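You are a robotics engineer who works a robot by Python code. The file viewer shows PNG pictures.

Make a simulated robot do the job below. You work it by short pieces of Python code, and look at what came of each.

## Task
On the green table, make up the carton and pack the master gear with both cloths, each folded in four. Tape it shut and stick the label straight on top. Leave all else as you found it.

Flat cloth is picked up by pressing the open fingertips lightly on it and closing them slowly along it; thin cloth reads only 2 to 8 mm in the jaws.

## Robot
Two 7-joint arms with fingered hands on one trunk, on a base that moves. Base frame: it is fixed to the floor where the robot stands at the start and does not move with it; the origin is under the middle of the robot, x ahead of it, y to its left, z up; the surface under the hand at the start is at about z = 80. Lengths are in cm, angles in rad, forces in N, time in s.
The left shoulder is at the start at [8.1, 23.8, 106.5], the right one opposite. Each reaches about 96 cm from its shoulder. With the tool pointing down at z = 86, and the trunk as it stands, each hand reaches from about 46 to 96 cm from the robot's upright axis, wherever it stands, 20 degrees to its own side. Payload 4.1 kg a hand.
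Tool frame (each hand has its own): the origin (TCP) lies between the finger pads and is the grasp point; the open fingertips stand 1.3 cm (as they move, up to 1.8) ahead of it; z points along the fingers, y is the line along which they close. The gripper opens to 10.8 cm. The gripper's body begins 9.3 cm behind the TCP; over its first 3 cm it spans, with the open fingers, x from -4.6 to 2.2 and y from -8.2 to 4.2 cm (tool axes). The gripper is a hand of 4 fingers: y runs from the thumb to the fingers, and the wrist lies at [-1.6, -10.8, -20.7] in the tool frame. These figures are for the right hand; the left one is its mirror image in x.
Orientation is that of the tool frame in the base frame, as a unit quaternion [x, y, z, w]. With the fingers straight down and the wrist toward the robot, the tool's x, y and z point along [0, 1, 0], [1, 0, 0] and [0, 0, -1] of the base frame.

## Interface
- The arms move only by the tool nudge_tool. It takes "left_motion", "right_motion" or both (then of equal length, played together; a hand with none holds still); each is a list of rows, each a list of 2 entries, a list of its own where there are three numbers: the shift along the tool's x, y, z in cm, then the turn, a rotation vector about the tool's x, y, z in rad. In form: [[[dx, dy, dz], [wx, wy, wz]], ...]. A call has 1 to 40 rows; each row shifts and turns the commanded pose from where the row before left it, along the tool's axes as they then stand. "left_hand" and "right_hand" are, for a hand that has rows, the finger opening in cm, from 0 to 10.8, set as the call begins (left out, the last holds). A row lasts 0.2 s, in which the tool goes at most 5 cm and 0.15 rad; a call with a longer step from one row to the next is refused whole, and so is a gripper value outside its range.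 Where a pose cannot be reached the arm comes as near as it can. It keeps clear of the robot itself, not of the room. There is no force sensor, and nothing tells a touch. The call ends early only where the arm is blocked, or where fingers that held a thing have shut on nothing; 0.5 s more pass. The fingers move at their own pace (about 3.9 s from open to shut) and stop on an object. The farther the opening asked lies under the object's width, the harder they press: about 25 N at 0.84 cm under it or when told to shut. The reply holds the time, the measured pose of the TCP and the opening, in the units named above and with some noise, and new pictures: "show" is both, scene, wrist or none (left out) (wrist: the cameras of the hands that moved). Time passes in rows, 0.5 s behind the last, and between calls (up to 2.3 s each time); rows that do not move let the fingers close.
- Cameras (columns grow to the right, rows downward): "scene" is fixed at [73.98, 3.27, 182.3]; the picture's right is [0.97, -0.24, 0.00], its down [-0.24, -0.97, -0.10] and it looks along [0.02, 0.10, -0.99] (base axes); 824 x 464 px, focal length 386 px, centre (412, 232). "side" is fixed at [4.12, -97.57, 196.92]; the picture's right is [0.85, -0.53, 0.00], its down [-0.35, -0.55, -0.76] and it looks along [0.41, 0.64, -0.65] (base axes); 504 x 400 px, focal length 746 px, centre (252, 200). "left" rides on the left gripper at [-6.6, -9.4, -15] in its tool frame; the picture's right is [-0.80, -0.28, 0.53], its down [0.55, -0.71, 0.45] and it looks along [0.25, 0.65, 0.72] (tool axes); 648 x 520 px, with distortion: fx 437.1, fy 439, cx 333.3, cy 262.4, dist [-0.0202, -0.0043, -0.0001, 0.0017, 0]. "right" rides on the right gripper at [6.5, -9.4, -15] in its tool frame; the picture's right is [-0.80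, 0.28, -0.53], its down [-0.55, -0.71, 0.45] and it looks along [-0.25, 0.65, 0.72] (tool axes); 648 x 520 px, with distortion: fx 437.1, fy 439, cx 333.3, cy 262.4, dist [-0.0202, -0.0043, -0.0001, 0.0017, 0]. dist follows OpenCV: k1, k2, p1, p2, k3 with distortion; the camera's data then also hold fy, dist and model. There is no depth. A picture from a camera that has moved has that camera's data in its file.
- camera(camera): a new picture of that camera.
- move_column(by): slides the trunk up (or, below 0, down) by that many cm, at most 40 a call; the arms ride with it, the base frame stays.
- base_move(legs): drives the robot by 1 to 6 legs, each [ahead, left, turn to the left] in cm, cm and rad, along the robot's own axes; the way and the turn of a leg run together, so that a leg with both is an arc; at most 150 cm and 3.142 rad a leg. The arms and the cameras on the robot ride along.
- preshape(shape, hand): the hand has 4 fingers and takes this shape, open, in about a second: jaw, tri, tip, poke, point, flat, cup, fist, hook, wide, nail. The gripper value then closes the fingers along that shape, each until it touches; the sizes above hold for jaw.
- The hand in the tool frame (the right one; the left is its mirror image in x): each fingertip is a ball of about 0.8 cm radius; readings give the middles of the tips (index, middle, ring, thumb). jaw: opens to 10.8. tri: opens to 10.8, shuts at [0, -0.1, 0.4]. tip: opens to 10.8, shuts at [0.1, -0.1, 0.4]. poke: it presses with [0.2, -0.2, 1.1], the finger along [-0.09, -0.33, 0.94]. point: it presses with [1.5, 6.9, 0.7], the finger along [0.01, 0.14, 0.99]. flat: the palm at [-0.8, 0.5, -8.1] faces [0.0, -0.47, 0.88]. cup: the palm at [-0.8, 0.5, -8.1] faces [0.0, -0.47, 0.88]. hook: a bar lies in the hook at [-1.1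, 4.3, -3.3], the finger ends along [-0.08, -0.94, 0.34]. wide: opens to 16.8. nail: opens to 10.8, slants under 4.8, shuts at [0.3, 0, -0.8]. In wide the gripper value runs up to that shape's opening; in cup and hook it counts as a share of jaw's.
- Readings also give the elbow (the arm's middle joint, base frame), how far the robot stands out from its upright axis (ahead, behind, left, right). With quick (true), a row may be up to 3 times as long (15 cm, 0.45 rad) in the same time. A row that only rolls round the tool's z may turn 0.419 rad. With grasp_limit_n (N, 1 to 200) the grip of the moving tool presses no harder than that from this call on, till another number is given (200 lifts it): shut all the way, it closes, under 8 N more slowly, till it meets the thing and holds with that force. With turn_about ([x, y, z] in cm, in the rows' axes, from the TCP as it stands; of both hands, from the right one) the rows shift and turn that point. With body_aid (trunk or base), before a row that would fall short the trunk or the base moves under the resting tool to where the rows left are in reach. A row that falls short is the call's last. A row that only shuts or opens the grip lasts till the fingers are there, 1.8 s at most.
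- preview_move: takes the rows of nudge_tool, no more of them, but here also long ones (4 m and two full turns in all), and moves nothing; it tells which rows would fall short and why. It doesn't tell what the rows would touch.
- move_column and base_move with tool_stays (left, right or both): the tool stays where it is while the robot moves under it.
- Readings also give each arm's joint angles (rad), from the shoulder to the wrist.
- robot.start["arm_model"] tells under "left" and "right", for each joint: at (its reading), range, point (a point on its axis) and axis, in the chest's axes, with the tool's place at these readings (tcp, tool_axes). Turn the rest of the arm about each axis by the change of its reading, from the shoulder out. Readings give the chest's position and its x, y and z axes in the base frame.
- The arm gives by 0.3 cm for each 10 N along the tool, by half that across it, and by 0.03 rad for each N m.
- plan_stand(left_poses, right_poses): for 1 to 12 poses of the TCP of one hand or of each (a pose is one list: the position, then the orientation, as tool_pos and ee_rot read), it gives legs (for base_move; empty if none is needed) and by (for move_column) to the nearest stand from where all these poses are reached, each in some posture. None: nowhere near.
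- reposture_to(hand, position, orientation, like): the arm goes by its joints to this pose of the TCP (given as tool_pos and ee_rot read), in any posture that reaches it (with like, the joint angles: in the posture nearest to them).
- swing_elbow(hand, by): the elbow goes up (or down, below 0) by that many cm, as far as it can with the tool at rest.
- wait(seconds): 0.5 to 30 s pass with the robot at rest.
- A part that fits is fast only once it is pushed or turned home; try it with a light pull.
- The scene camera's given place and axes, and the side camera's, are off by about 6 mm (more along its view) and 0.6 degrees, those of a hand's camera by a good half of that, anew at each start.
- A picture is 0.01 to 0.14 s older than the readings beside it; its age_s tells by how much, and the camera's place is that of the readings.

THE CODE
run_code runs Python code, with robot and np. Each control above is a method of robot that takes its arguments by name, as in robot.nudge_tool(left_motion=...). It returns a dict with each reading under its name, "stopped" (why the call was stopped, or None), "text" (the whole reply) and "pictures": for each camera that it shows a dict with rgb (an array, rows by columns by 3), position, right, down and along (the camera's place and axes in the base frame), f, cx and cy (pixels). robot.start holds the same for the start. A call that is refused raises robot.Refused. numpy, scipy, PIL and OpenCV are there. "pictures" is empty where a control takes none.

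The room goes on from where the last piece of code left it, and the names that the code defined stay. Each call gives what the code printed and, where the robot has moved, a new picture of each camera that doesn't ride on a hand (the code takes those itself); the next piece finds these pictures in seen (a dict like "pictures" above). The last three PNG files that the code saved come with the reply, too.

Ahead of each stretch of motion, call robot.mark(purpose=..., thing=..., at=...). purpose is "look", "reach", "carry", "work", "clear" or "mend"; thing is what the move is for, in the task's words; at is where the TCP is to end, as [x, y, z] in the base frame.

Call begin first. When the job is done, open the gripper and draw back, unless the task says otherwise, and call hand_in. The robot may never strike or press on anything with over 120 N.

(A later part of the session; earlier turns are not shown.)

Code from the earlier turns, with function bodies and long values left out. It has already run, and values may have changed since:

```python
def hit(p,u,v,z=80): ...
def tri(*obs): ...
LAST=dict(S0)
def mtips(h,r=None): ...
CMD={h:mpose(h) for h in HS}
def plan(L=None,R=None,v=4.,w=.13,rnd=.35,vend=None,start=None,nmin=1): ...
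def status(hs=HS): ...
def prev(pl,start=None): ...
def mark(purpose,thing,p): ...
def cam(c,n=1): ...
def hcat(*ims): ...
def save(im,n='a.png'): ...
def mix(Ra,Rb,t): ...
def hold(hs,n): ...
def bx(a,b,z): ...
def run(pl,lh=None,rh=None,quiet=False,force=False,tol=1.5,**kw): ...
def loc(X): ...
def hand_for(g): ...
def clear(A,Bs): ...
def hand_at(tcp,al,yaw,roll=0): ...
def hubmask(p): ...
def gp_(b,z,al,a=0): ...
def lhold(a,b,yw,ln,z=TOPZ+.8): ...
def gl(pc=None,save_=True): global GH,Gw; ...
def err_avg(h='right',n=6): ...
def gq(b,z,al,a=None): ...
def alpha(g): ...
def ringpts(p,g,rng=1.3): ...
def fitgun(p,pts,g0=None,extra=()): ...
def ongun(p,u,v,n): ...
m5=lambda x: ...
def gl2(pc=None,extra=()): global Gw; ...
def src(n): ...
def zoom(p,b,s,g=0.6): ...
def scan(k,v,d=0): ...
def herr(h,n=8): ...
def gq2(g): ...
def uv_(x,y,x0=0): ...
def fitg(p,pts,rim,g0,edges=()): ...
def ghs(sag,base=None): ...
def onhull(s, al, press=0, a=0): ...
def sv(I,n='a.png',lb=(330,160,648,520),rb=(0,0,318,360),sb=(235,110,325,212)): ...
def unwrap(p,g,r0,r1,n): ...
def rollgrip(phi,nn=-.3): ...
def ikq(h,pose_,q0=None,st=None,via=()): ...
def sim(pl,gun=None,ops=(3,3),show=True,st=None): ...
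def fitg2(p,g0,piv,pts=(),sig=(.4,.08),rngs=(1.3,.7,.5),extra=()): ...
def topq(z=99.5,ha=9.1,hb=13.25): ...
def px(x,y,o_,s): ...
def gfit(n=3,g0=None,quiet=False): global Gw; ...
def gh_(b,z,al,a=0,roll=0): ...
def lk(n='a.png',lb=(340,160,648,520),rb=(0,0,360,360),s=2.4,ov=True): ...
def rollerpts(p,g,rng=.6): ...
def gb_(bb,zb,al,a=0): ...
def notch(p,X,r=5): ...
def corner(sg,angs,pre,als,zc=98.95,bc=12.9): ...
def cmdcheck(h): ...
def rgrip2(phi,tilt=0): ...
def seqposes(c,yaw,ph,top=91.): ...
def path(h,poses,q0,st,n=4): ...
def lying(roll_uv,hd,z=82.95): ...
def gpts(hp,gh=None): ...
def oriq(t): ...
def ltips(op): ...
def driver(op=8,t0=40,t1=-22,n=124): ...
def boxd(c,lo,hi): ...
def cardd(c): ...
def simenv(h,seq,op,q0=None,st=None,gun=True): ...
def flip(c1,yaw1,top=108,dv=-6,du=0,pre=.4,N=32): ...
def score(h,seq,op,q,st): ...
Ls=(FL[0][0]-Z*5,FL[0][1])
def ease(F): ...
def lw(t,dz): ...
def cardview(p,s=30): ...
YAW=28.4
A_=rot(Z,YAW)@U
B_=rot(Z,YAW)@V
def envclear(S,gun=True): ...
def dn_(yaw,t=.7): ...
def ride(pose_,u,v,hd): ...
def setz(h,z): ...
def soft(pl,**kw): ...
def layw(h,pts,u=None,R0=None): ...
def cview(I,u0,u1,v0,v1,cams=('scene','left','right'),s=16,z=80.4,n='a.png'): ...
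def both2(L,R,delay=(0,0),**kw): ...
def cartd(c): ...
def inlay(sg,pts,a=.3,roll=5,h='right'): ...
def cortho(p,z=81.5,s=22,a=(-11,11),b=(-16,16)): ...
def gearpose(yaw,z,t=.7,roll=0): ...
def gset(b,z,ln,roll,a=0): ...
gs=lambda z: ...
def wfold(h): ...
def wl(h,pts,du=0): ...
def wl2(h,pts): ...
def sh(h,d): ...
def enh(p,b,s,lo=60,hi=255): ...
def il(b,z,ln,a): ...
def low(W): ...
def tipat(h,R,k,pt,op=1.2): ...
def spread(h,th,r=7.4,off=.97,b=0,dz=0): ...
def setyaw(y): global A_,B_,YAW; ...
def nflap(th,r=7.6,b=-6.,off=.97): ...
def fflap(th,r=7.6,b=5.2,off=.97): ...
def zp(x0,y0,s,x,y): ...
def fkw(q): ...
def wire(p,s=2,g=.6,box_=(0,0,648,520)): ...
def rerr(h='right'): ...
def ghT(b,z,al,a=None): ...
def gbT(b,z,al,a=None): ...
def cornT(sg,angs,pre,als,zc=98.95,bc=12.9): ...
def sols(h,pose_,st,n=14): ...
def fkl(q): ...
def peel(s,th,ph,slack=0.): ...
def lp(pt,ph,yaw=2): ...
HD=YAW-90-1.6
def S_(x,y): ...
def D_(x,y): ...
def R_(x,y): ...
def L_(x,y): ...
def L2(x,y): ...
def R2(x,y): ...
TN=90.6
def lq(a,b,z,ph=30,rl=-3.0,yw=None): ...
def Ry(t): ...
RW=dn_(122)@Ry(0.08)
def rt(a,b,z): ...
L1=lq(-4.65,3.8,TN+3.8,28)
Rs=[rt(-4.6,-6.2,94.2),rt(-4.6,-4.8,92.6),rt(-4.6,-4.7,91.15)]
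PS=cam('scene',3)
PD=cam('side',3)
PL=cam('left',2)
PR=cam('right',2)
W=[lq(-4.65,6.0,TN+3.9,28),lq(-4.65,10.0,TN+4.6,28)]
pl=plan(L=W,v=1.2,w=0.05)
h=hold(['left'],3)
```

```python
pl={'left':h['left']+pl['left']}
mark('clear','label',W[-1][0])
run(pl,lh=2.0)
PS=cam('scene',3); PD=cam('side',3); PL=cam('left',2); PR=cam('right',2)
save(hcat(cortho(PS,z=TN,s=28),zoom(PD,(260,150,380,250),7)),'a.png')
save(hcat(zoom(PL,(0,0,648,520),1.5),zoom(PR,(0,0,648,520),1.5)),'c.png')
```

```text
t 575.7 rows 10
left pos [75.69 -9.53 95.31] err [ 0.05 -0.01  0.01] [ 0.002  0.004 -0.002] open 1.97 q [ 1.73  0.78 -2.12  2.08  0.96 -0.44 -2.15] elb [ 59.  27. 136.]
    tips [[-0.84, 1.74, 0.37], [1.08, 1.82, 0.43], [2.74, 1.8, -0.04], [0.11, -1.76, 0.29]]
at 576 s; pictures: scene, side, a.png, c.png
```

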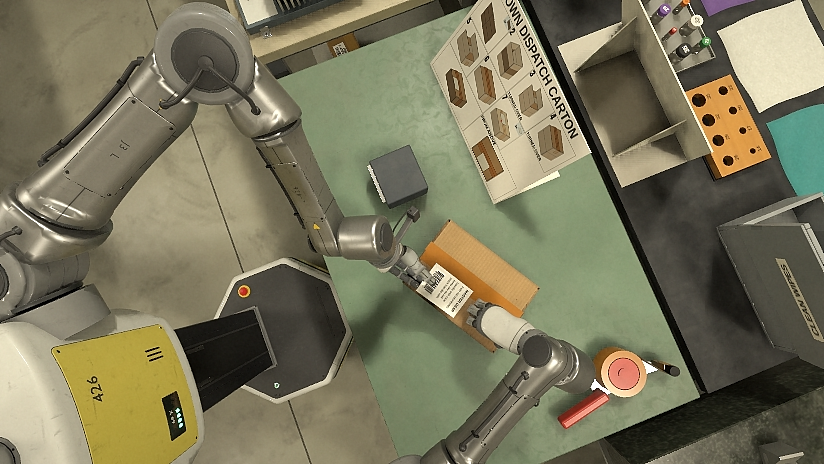

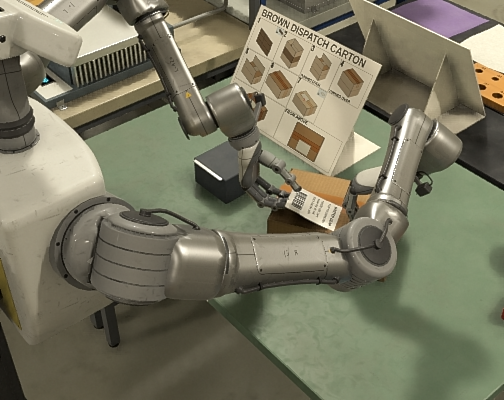

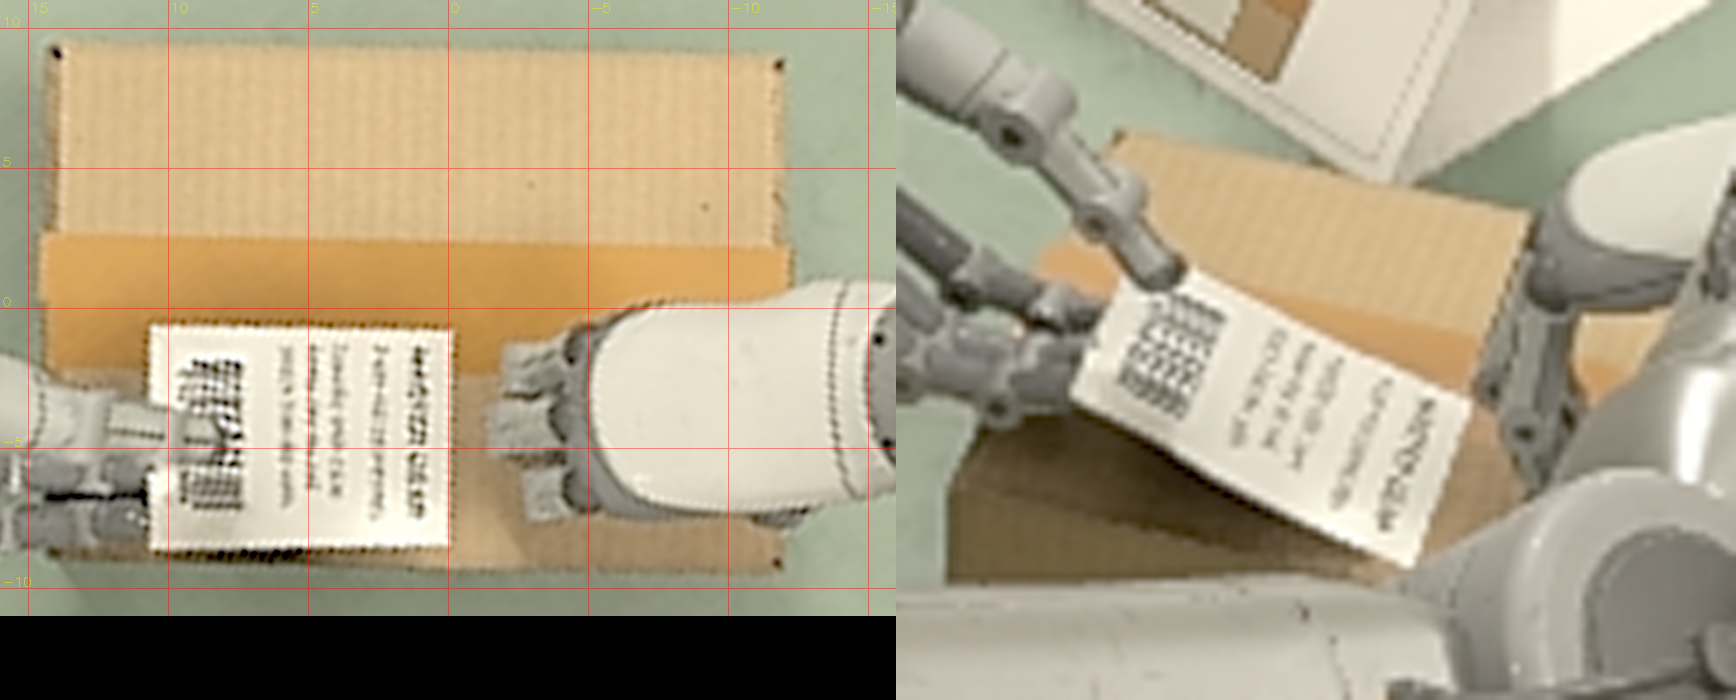

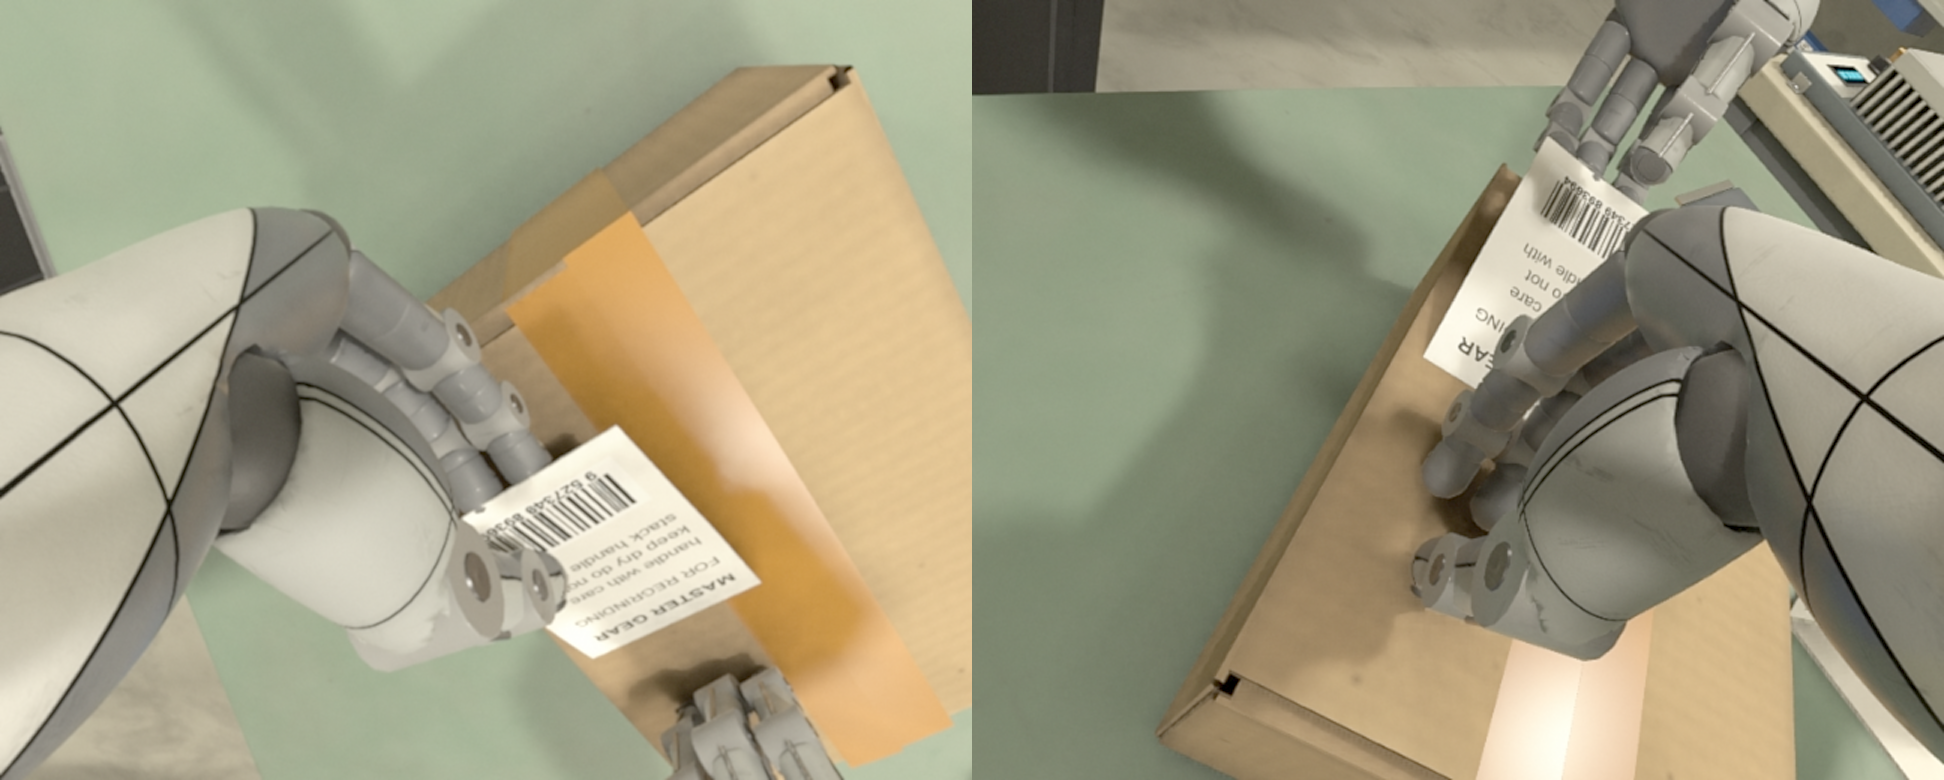

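```python
status()
print(np.round([loc(t) for t in mtips('right')],2)); print(np.round([loc(t) for t in mtips('left')],2))
PD=cam('side',4); PL=cam('left',3); PR=cam('right',3)
save(hcat(zoom(PL,(280,250,440,380),6),zoom(PR,(340,50,480,180),6)),'a.png')
save(zoom(PD,(250,160,360,240),14),'b.png')
def S_(x,y): return (PS,)+tuple(zp(400,210,6,x,y))
def D_(x,y): return (PD,)+tuple(zp(260,150,7,x-896,y))
def R_(x,y): return (PR,)+tuple(zp(0,0,1.5,x-972,y))
def L_(x,y): return (PL,)+tuple(zp(0,0,1.5,x,y))
for n,o in dict(FR=(D_(1412,567),R_(1423,355),L_(593,658)),FL=(D_(1473,405),L_(761,583)),HL=(L_(617,425),D_(1148,250)),HR=(D_(1069,394),R_(1549,136))).items():
    p,r=tri(*o); print(n,np.round(loc(p),2),r)
print(LAST['text'] if isinstance(LAST,dict) and 'text' in LAST else type(LAST))
```

```text
left pos [75.69 -9.53 95.31] err [ 0.05 -0.01  0.01] [ 0.002  0.004 -0.002] open 1.97 q [ 1.73  0.78 -2.12  2.08  0.96 -0.44 -2.15] elb [ 59.  27. 136.]
    tips [[-0.84, 1.74, 0.37], [1.08, 1.82, 0.43], [2.74, 1.8, -0.04], [0.11, -1.76, 0.29]]
right pos [ 83.52 -23.85  91.92] err [-0.09  0.15  0.29] [ 0.012 -0.009  0.001] open 1.38 q [ 1.05  0.45 -0.62  1.04  1.59 -1.79 -1.44] elb [ 59. -42. 112.]
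    tips [[0.8, 1.37, 0.43], [-1.01, 1.28, 0.42], [-2.71, 1.36, 0.0], [-0.02, -1.54, 0.25]]
[[-6.39 -4.55 91.57]
 [-4.58 -4.64 91.46]
 [-2.86 -4.56 91.76]
 [-5.55 -7.46 91.64]]
[[-3.85 10.86 93.56]
 [-5.77 10.85 93.56]
 [-7.41 11.26 93.88]
 [-4.65  9.28 96.73]]
FR [-8.39 -0.03 90.64] [0.02, 0.17, 0.16]
FL [-0.75 -0.17 90.76] [0.04, 0.04]
HL [-0.76 10.41 94.16] [0.03, 0.03]
HR [-8.41 10.7  94.57] [0.01, 0.01]
time_s: 575.7
left_tool_pos: [76.29, 0.5, 95.31]
left_ee_rot: [-0.3, 0.804, -0.49, 0.153]
left_opening: 1.97
left_shape: jaw
left_fingertips: [[-0.84, 1.74, 0.37], [1.08, 1.82, 0.43], [2.74, 1.8, -0.04], [0.11, -1.76, 0.29]]
left_joint angles: [1.726, 0.775, -2.124, 2.077, 0.965, -0.438, -2.154]
left_elbow: [55.4, 34.1, 136.5]
right_tool_pos: [85.93, -12.67, 91.92]
right_ee_rot: [-0.339, 0.94, -0.003, -0.034]
right_opening: 1.38
right_shape: jaw
right_fingertips: [[0.8, 1.37, 0.43], [-1.01, 1.28, 0.42], [-2.71, 1.36, 0.0], [-0.02, -1.54, 0.25]]
right_joint angles: [1.054, 0.45, -0.616, 1.037, 1.588, -1.787, -1.438]
right_elbow: [63.8, -34.1, 112.4]
left joints allow a turn about the tool's z of: [2.967, -0.175]
trunk travel left (down, up): [-76.7, 17.3]
robot x, y, heading: [16.42, -8.04, 0.129]
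stands out: [83.0, 29.0, 44.0, 41.0]
chest position: [17.01, -7.93, 125.97]
chest axes: [[0.9907, 0.1357, -0.0043], [-0.1357, 0.9908, -0.0001], [0.0043, 0.0007, 1.0]]
at 576 s; pictures: a.png, b.png
```

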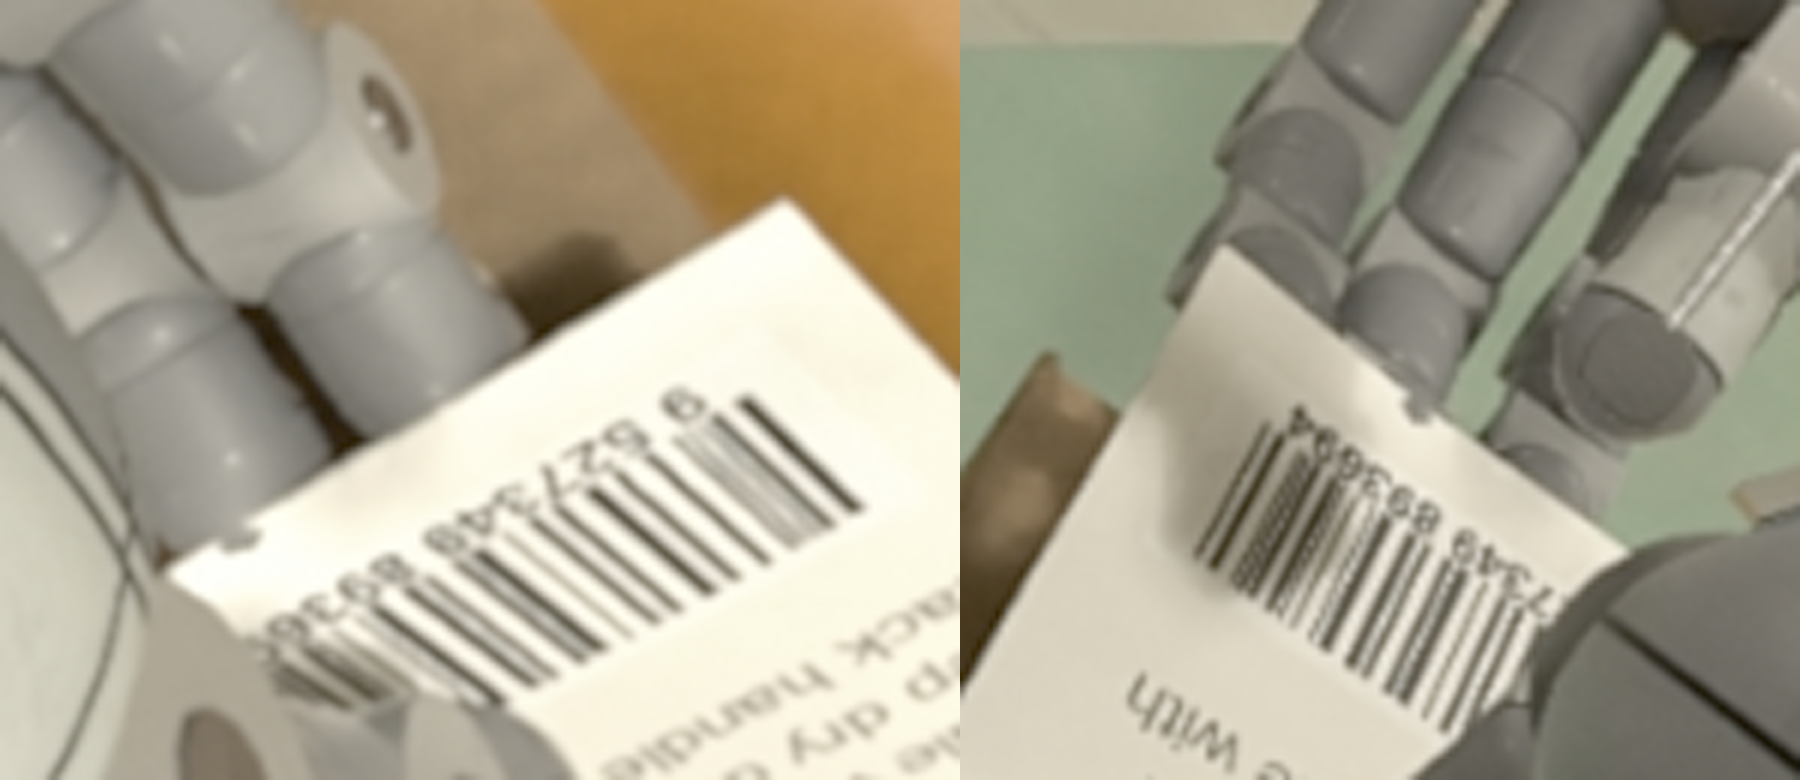

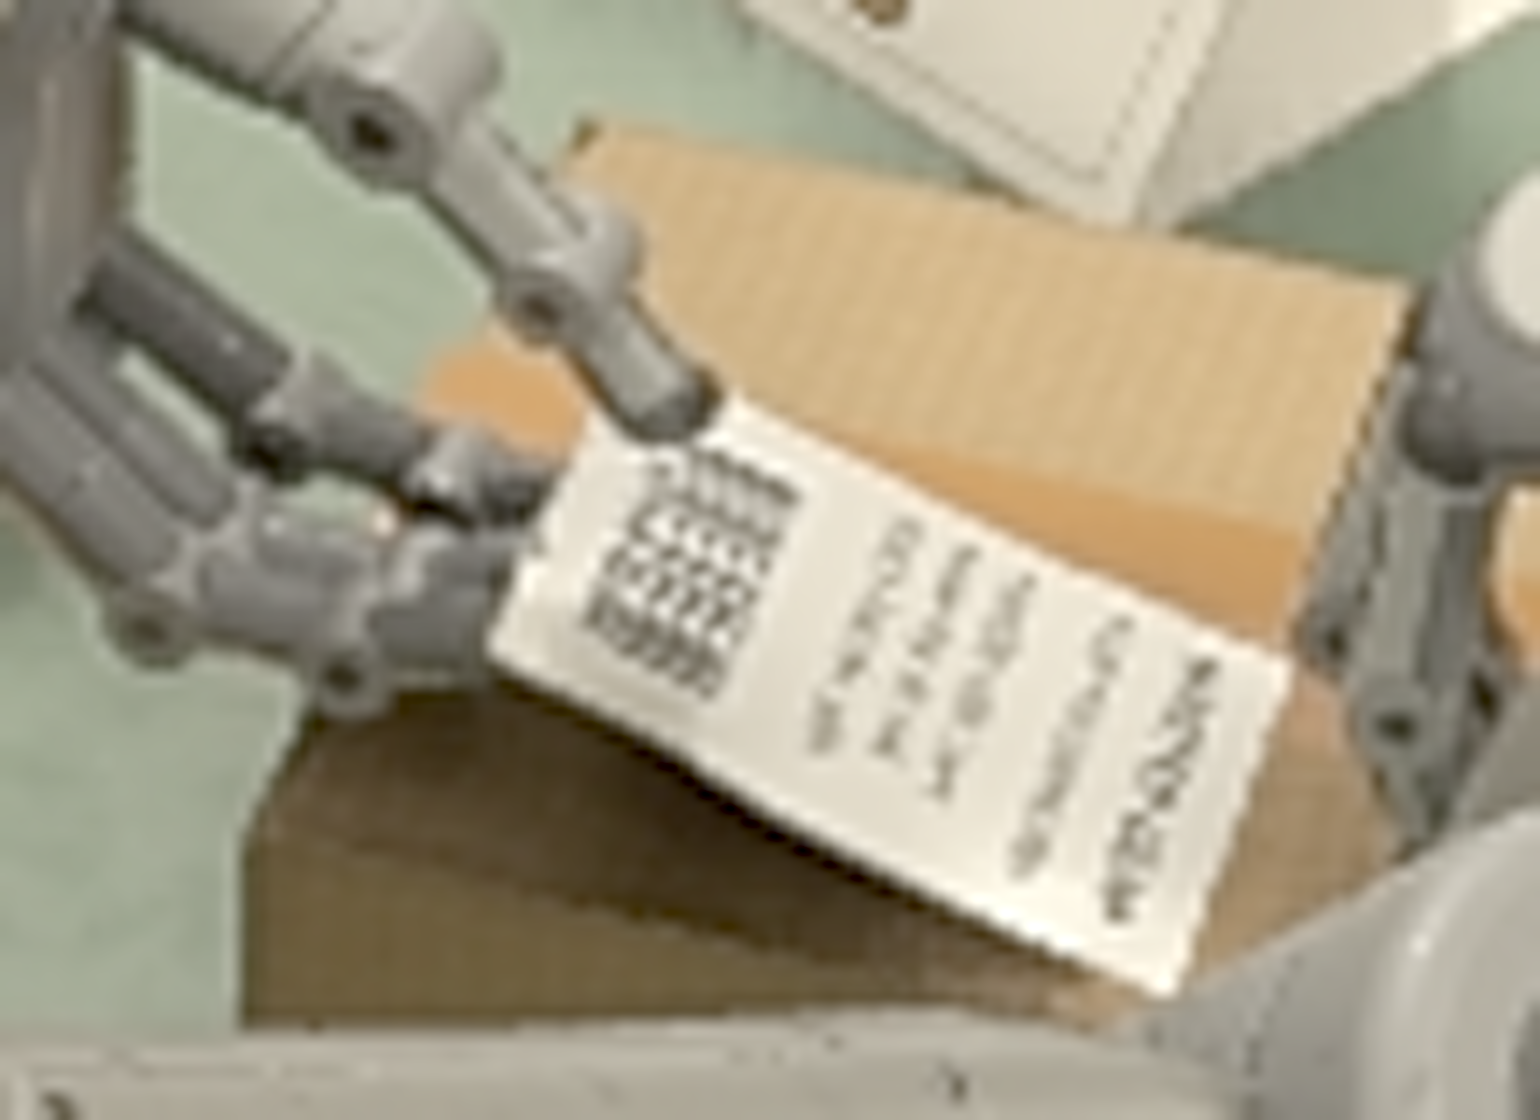

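```python
def ray_a(p,uv,a0):
    X0=hit(p,uv[0],uv[1],z=90); X1=hit(p,uv[0],uv[1],z=96)
    l0,l1=loc(X0),loc(X1); t=(a0-l0[0])/(l1[0]-l0[0]); return l0+t*(l1-l0)
for n,xy in dict(dip=(345,680),pip=(155,630),HR=(487,655),dipbot=(345,712)).items():
    print(n,np.round(ray_a(PD,zp(250,160,14,*xy),-8.35),2))
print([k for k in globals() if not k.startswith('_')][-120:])
```

```text
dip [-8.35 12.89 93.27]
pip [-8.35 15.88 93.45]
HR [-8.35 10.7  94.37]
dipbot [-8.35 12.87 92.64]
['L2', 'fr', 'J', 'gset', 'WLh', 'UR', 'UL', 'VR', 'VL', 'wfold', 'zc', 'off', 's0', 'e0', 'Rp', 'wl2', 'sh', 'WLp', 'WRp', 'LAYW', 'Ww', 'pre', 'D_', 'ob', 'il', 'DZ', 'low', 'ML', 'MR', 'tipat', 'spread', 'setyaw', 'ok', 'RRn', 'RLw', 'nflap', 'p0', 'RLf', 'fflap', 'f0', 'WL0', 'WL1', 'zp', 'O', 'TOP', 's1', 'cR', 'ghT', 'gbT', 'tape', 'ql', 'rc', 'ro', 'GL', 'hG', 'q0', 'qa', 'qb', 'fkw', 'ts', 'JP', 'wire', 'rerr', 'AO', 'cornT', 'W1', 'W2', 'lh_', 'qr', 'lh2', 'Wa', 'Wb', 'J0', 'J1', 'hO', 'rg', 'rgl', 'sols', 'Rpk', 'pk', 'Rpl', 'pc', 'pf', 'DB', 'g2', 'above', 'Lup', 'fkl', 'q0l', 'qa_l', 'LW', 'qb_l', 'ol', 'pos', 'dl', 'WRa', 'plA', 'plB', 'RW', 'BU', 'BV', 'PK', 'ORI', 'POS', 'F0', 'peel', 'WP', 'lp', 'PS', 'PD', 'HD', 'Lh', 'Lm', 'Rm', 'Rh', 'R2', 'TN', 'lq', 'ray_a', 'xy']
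at 576 s; pictures: none, as the robot has not moved
```

```python
Pf=dict(PL); Pf['position']=np.array(PL['position'])+(np.array([78.94,-14.82,94.48])-np.array([75.69,-9.53,95.31]))
for xy in [(614,446),(640,468),(668,492),(690,507),(710,520),(735,552),(761,585)]:
    print(xy,np.round(ray_a(Pf,zp(0,0,1.5,*xy),-0.78),2))
print('now')
for xy in [(617,425),(761,583)]:
    print(xy,np.round(ray_a(PL,zp(0,0,1.5,*xy),-0.76),2))
save(zoom(PL,(360,260,560,460),8,g=1.6),'a.png')
```

```text
(614, 446) [-0.78  4.85 95.4 ]
(640, 468) [-0.78  3.41 94.55]
(668, 492) [-0.78  1.61 93.51]
(690, 507) [-0.78 -0.17 92.21]
(710, 520) [-0.78 -2.17 90.69]
(735, 552) [-0.78 -4.1  90.46]
(761, 585) [-0.78 -6.28 90.18]
now
(617, 425) [-0.76 10.48 94.24]
(761, 583) [-0.76 -0.38 90.59]
at 576 s; pictures: a.png
```

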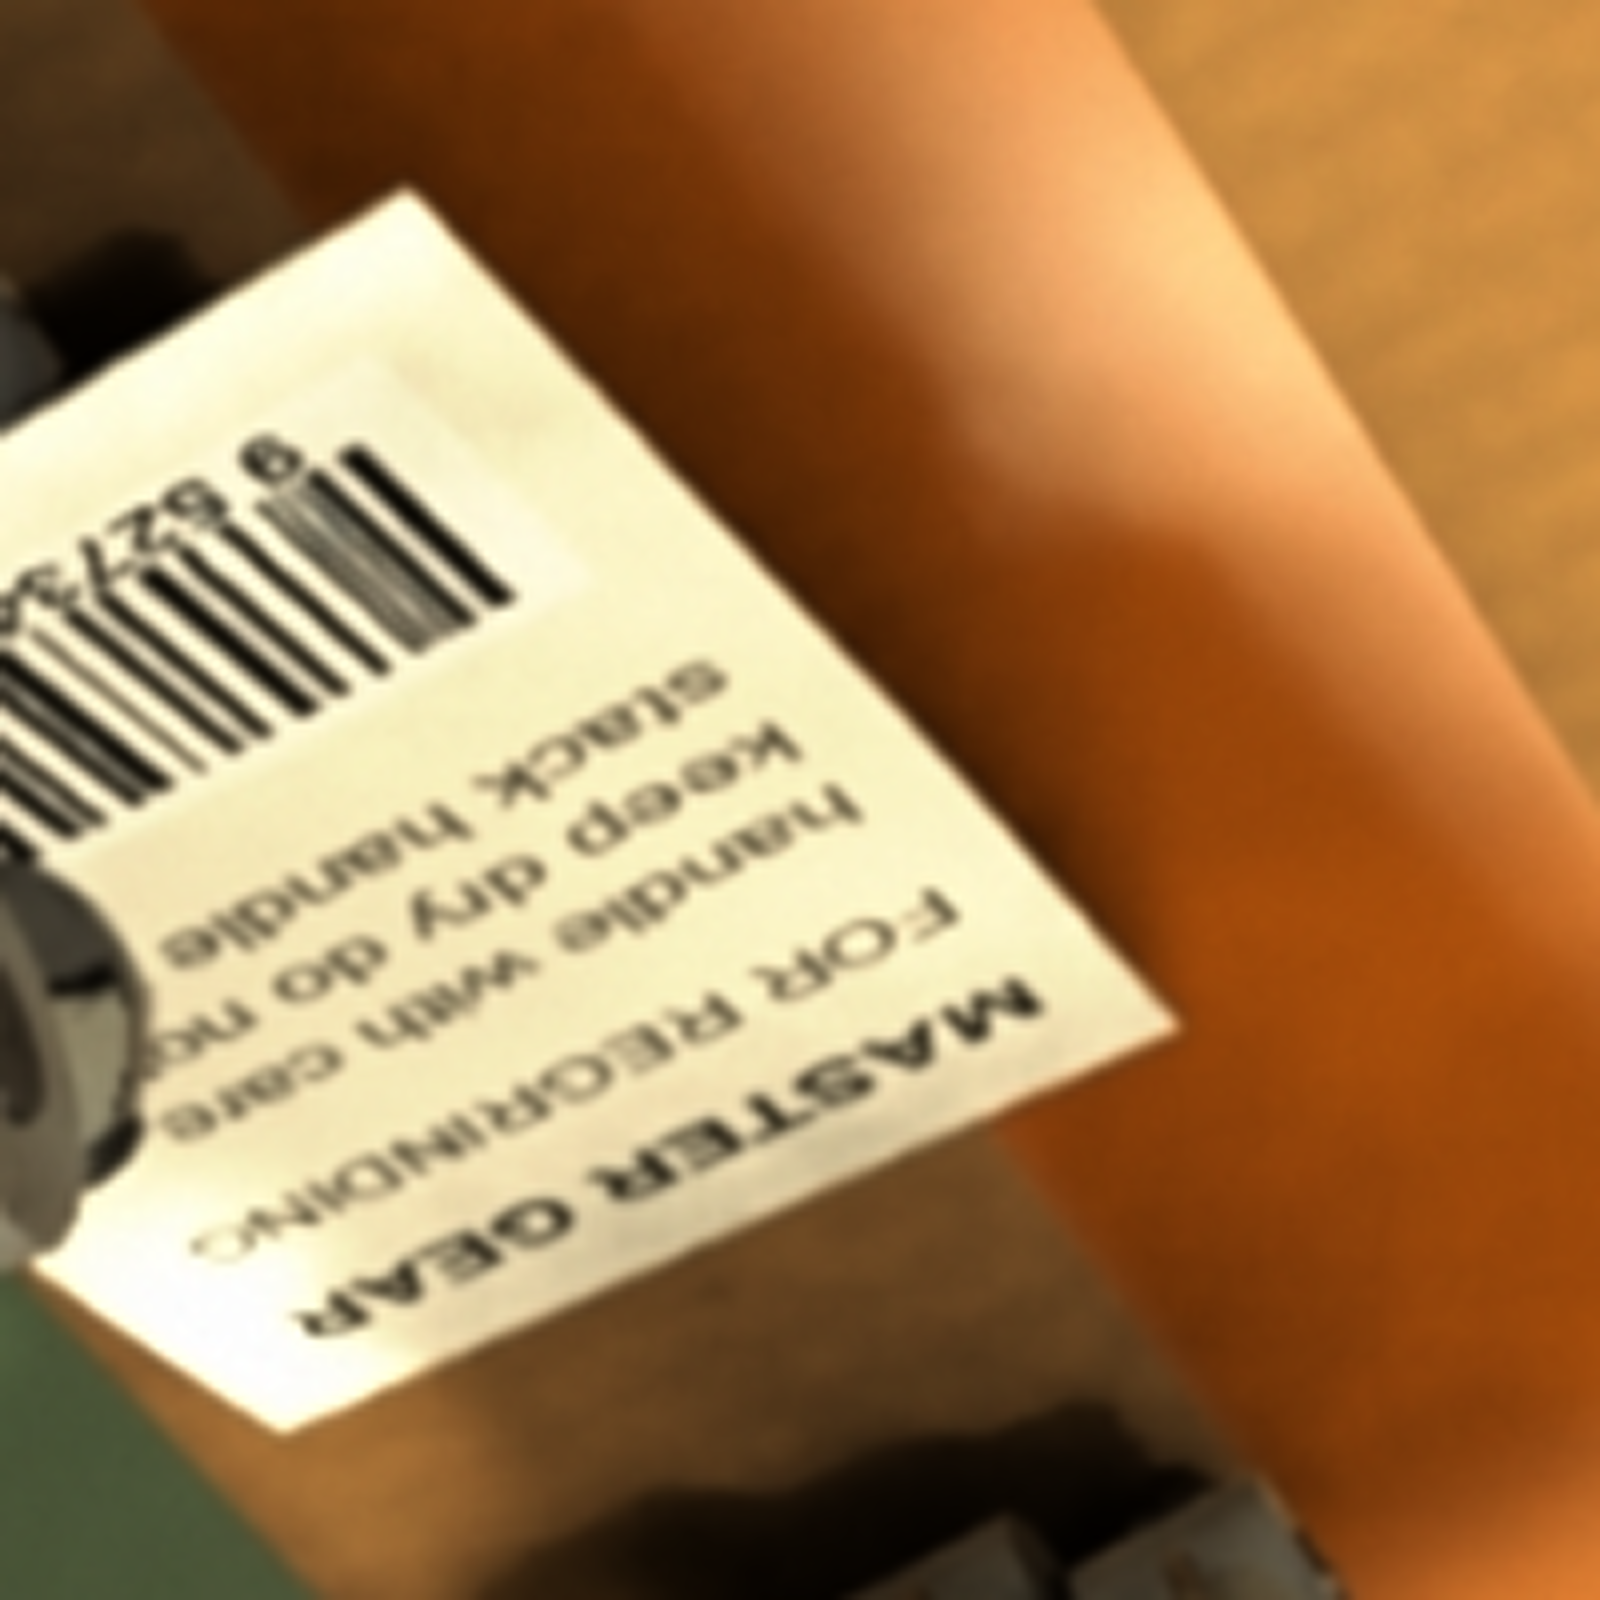

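```python
H0=bx(-4.58,10.55,94.33)
BC_=np.array(bx(0.02,1.1,0)[:2]); setyaw(31.0); TN=90.65
def Rz_(d): 
    t=np.radians(d); return np.array([[np.cos(t),-np.sin(t),0],[np.sin(t),np.cos(t),0],[0,0,1]])
LC0=(CMD['left'][0].copy(),CMD['left'][1].copy())
def le(a,b,z,dy=-0.8):
    Q=Rz_(dy); return (bx(a,b,z)+Q@(LC0[0]-H0),Q@LC0[1])
print(np.round(loc(H0),2))
def Rx_(t): return np.array([[1,0,0],[0,np.cos(t),-np.sin(t)],[0,np.sin(t),np.cos(t)]])
TIPS=np.array([[0.82,1.85,0.42],[-1.0,1.9,0.45],[-2.72,1.85,0.0],[-0.1,-1.87,0.27]])
RP=dn_(YAW+13,t=2.5)
print(np.round([[ (RP@t)@A_,(RP@t)@B_,(RP@t)[2]] for t in TIPS],2))
def rp(a,b,z):  # midpoint of index and thumb tip centres
    return (bx(a,b,z)-RP@((TIPS[0]+TIPS[3])/2),RP)
r0=CMD['right']
Rs=[(r0[0]+np.array([0,0,2.8])-0.8*B_,mix(r0,rp(-4.6,-8,95),0.15)[1]),rp(-4.6,-8.5,95)]
Ls=[le(-4.65,7.3,93.9,-0.4),le(-4.6,5.15,93.45)]
simenv('right',Rs+[rp(-4.6,-3.5,91.3),rp(-4.6,0.3,91.3),rp(-4.6,5.3,91.3)],2.2,gun=False)
simenv('left',Ls,2.0,gun=False)
pl=both2(Ls,Rs,delay=(4,0),v=1.2,w=0.14)
print(len(pl['left']),prev(pl))
for l,r in zip(pl['left'],pl['right']): print(np.round(loc(l[0]),2),np.round(loc(r[0]),2))
```

```text
[-4.76  9.37 94.33]
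[[ 1.63  1.22 -0.34]
 [ 2.09 -0.54 -0.37]
 [ 2.41 -2.23  0.08]
 [-1.79 -0.52 -0.35]]
Traceback (most recent call last):
  File "code296", line 16, in <module>
    Rs=[(r0[0]+np.array([0,0,2.8])-0.8*B_,mix(r0,rp(-4.6,-8,95),0.15)[1]),rp(-4.6,-8.5,95)]
                                          ~~~^^^^^^^^^^^^^^^^^^^^^^^^
  File "code22", line 6, in mix
    def mix(Ra,Rb,t): return Slerp([0,1],Rot.from_matrix([Ra,Rb]))(t).as_matrix()
                                         ~~~~~~~~~~~~~~~^^^^^^^^^
ValueError: setting an array element with a sequence. The requested array has an inhomogeneous shape after 3 dimensions. The detected shape was (2, 2, 3) + inhomogeneous part.
at 576 s; pictures: none, as the robot has not moved
```

```python
RP=dn_(YAW,t=2.5)
print(np.round([[ (RP@t)@A_,(RP@t)@B_,(RP@t)[2]] for t in TIPS],2))
TM=np.array([-0.1,0.0,0.35])
def rp(a,b,z):  # middle of the tripod of tip centres
    return (bx(a,b,z)-RP@TM,RP)
r0=CMD['right']
Rs=[(r0[0]+np.array([0,0,2.6])-0.6*B_,mix(r0[1],RP,0.15)),rp(-4.6,-8.8,95)]
Ls=[le(-4.65,7.3,93.9,-0.4),le(-4.6,5.15,93.45)]
simenv('right',Rs+[rp(-4.6,-3.5,91.3),rp(-4.6,0.3,91.3),rp(-4.6,5.3,91.3)],2.2,gun=False)
simenv('left',Ls,2.0,gun=False)
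plR=plan(R=Rs,v=1.5,w=0.14); plL=plan(L=Ls,v=0.7,w=0.05)
nR,nL=len(plR['right']),len(plL['left']); print(nR,nL)
n=max(nR,nL+4)
pl={'left':[CMD['left']]*(n-nL)+plL['left'],'right':plR['right']+[plR['right'][-1]]*(n-nR)}
print(len(pl['left']),prev(pl))
for l,r in zip(pl['left'],pl['right']): print(np.round(loc(l[0]),2),np.round(loc(r[0]),2))
```

```text
[[ 1.87  0.82 -0.34]
 [ 1.92 -1.   -0.37]
 [ 1.85 -2.72  0.08]
 [-1.86 -0.1  -0.35]]
right err 0.0 margin (0.35, 6, 0) {'disp': (20.8, 'fing', 4), 'card': (24.8, 'fing', 4), 'table': (10.2, 'thumb', 2), 'carton': (1.2, 'thumb', 2)} q [ 0.69  0.47 -0.85  1.93  0.46 -1.34  0.65]
left err 0.0 margin (0.47, 3, 0) {'disp': (15.2, 'hand', 0), 'card': (26.4, 'fing', 1), 'table': (11.6, 'fing', 1), 'carton': (1.2, 'fing', 1)} q [ 1.7   0.68 -2.07  1.95  1.09 -0.44 -2.26]
14 8
14 every row is in reach
left fingertips at the last pose, as now bent (base frame): [[79.4, -1.8, 92.7], [77.9, -3.0, 92.7], [76.3, -3.8, 93.0], [79.7, -3.6, 95.9]]
right fingertips at the last pose, as now bent (base frame): [[88.1, -11.9, 95.1], [89.2, -13.4, 95.1], [90.3, -14.6, 95.5], [86.4, -14.3, 95.1]]
[-4.83  9.22 95.3 ] [-5.46 -7.48 92.38]
[-4.83  9.22 95.3 ] [-5.46 -7.75 93.58]
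[-4.83  9.22 95.3 ] [-5.4  -7.92 94.17]
[-4.83  9.22 95.3 ] [-5.33 -8.02 94.37]
[-4.83  9.22 95.3 ] [-5.25 -8.1  94.5 ]
[-4.83  9.22 95.3 ] [-5.17 -8.18 94.62]
[-4.81  8.84 95.22] [-5.09 -8.25 94.72]
[-4.77  8.24 95.1 ] [-5.01 -8.33 94.83]
[-4.74  7.58 94.96] [-4.92 -8.41 94.94]
[-4.71  6.91 94.82] [-4.84 -8.48 95.05]
[-4.69  6.24 94.68] [-4.76 -8.56 95.16]
[-4.68  5.66 94.56] [-4.69 -8.63 95.25]
[-4.67  5.25 94.47] [-4.65 -8.67 95.31]
[-4.66  5.   94.42] [-4.62 -8.7  95.35]
at 576 s; pictures: scene, side
```

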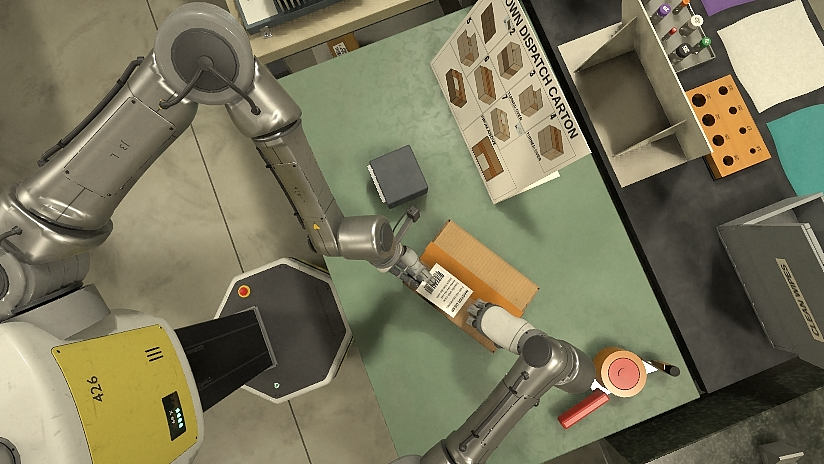

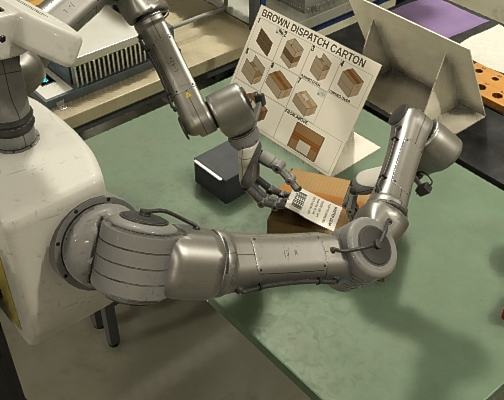

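```python
mark('mend','label',pl['left'][-1][0])
soft(pl,rh=2.2)
def look4():
    global PS,PD,PL,PR
    PS=cam('scene',3); PD=cam('side',3); PL=cam('left',2); PR=cam('right',2)
    save(hcat(cortho(PS,z=TN,s=28),zoom(PD,(260,150,380,250),7)),'a.png')
    save(hcat(zoom(PL,(0,0,648,520),1.5),zoom(PR,(0,0,648,520),1.5)),'c.png')
look4()
```

```text
t 579.6 rows 14
left pos [ 78.02 -13.01  94.44] err [0.06 0.04 0.02] [0.004 0.004 0.004] open 1.97 q [ 1.74  0.66 -2.13  1.96  1.06 -0.39 -2.19] elb [ 61.  22. 136.]
    tips [[-0.84, 1.74, 0.37], [1.08, 1.82, 0.43], [2.74, 1.8, -0.04], [0.11, -1.76, 0.29]]
right pos [ 84.99 -24.72  95.47] err [-0.06  0.05  0.12] [ 0.011 -0.006 -0.001] open 2.38 q [ 0.66  0.55 -0.52  1.82  0.68 -1.35  0.3 ] elb [ 49. -49. 102.]
    tips [[0.8, 1.91, 0.4], [-0.98, 1.86, 0.42], [-2.73, 1.95, -0.01], [-0.07, -2.02, 0.34]]
at 580 s; pictures: scene, side, a.png, c.png
```

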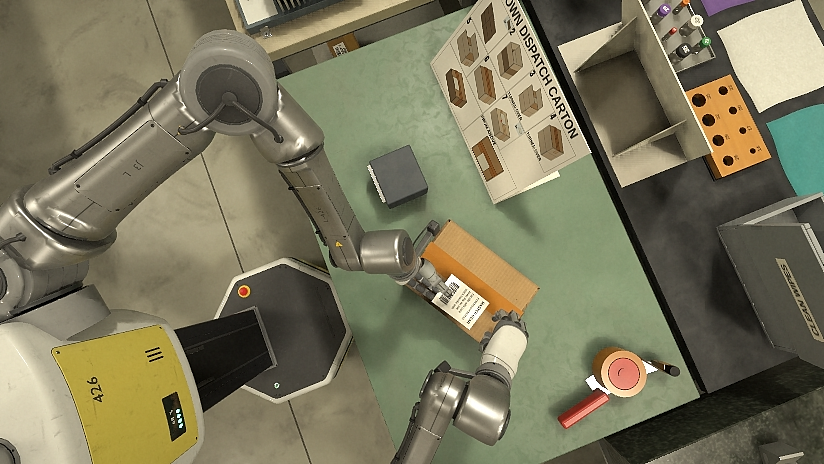

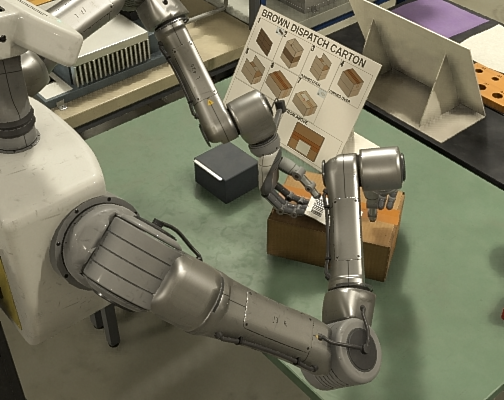

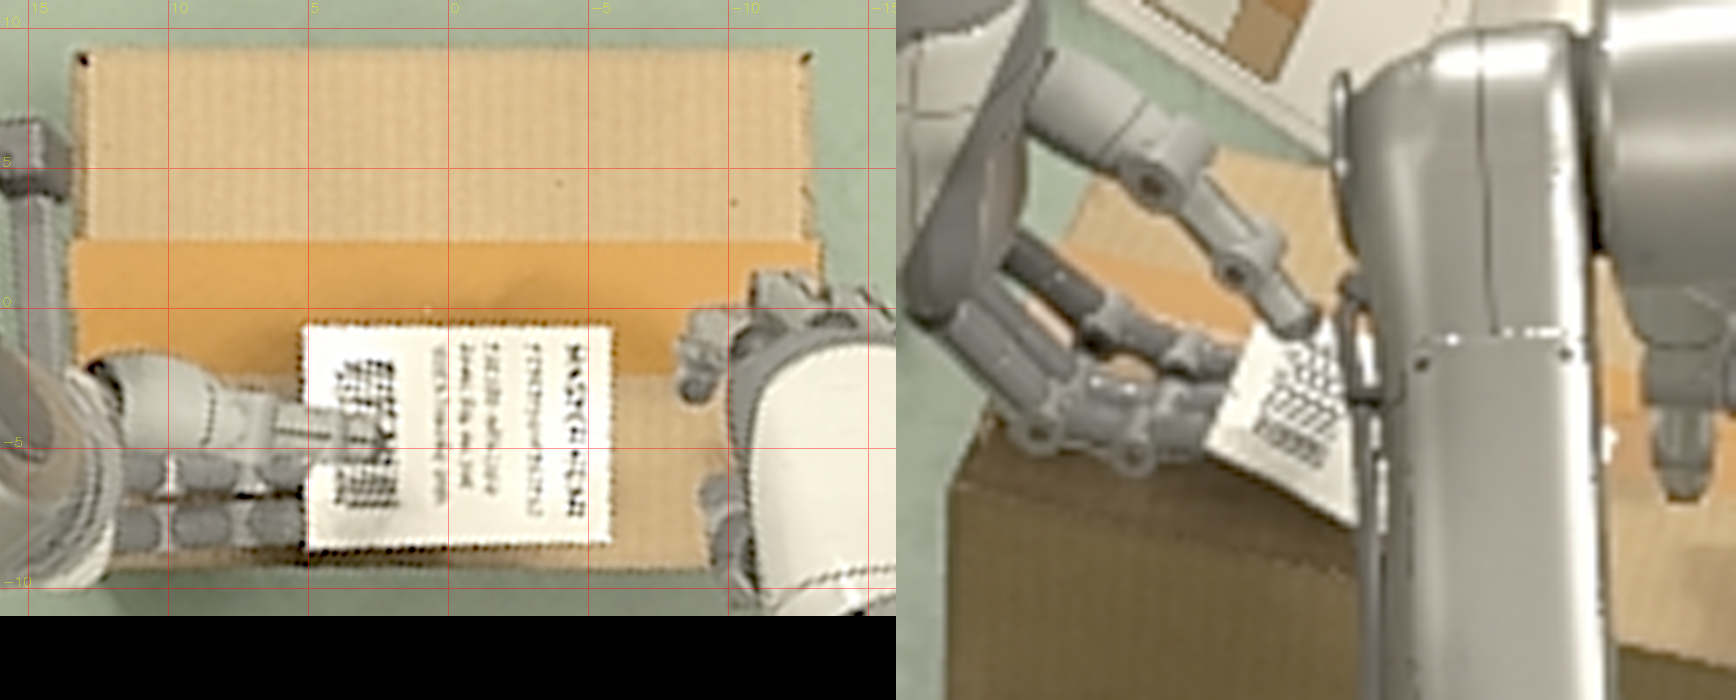

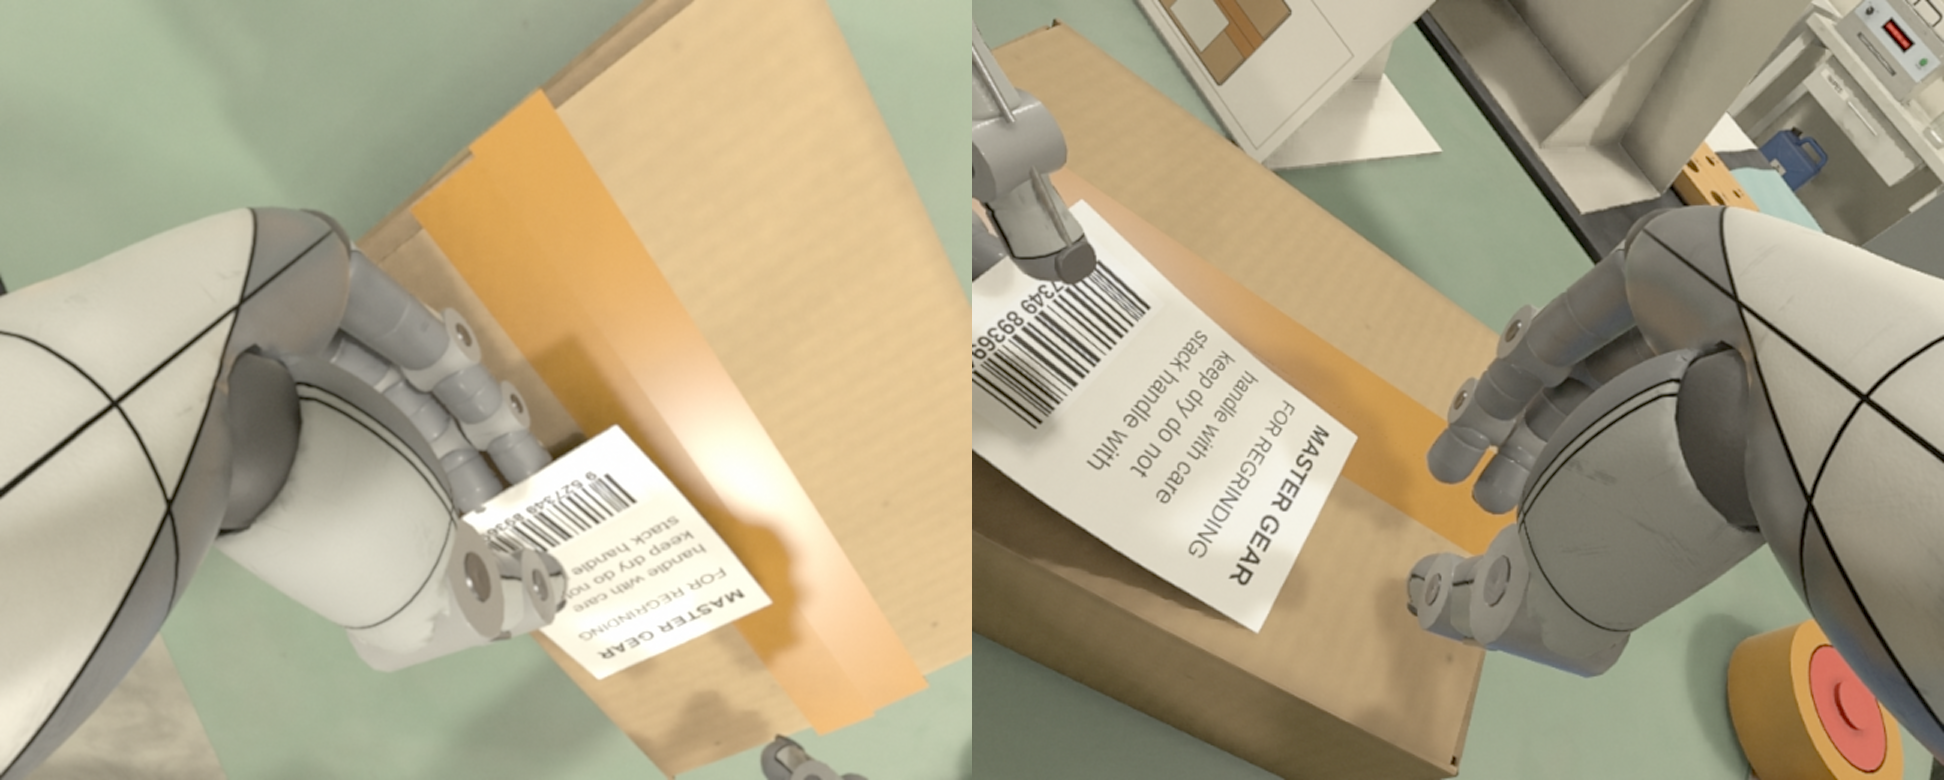

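```python
PL0=cam('left',3)
Rs=[rp(-4.6,-4.6,93.6),rp(-4.6,-3.9,92.3),rp(-4.6,-3.85,90.98)]
pl=plan(R=Rs,v=1.3,w=0.05,vend=0.4)
mark('work','label',Rs[-1][0])
soft(pl)
print(np.round([loc(t) for t in mtips('right')],2))
look4()
```

```text
t 581.7 rows 8
right pos [ 82.46 -20.52  91.96] err [-0.04  0.    0.63] [ 0.009 -0.005 -0.001] open 2.42 q [ 0.61  0.48 -0.6   1.84  0.56 -1.33  0.36] elb [ 48. -47. 100.]
    tips [[0.8, 1.91, 0.4], [-0.98, 1.86, 0.42], [-2.73, 1.95, -0.01], [-0.12, -1.94, 0.31]]
[[-2.72 -2.93 91.67]
 [-2.77 -4.7  91.63]
 [-2.71 -6.46 92.06]
 [-6.57 -3.84 91.55]]
at 582 s; pictures: scene, side, a.png, c.png
```

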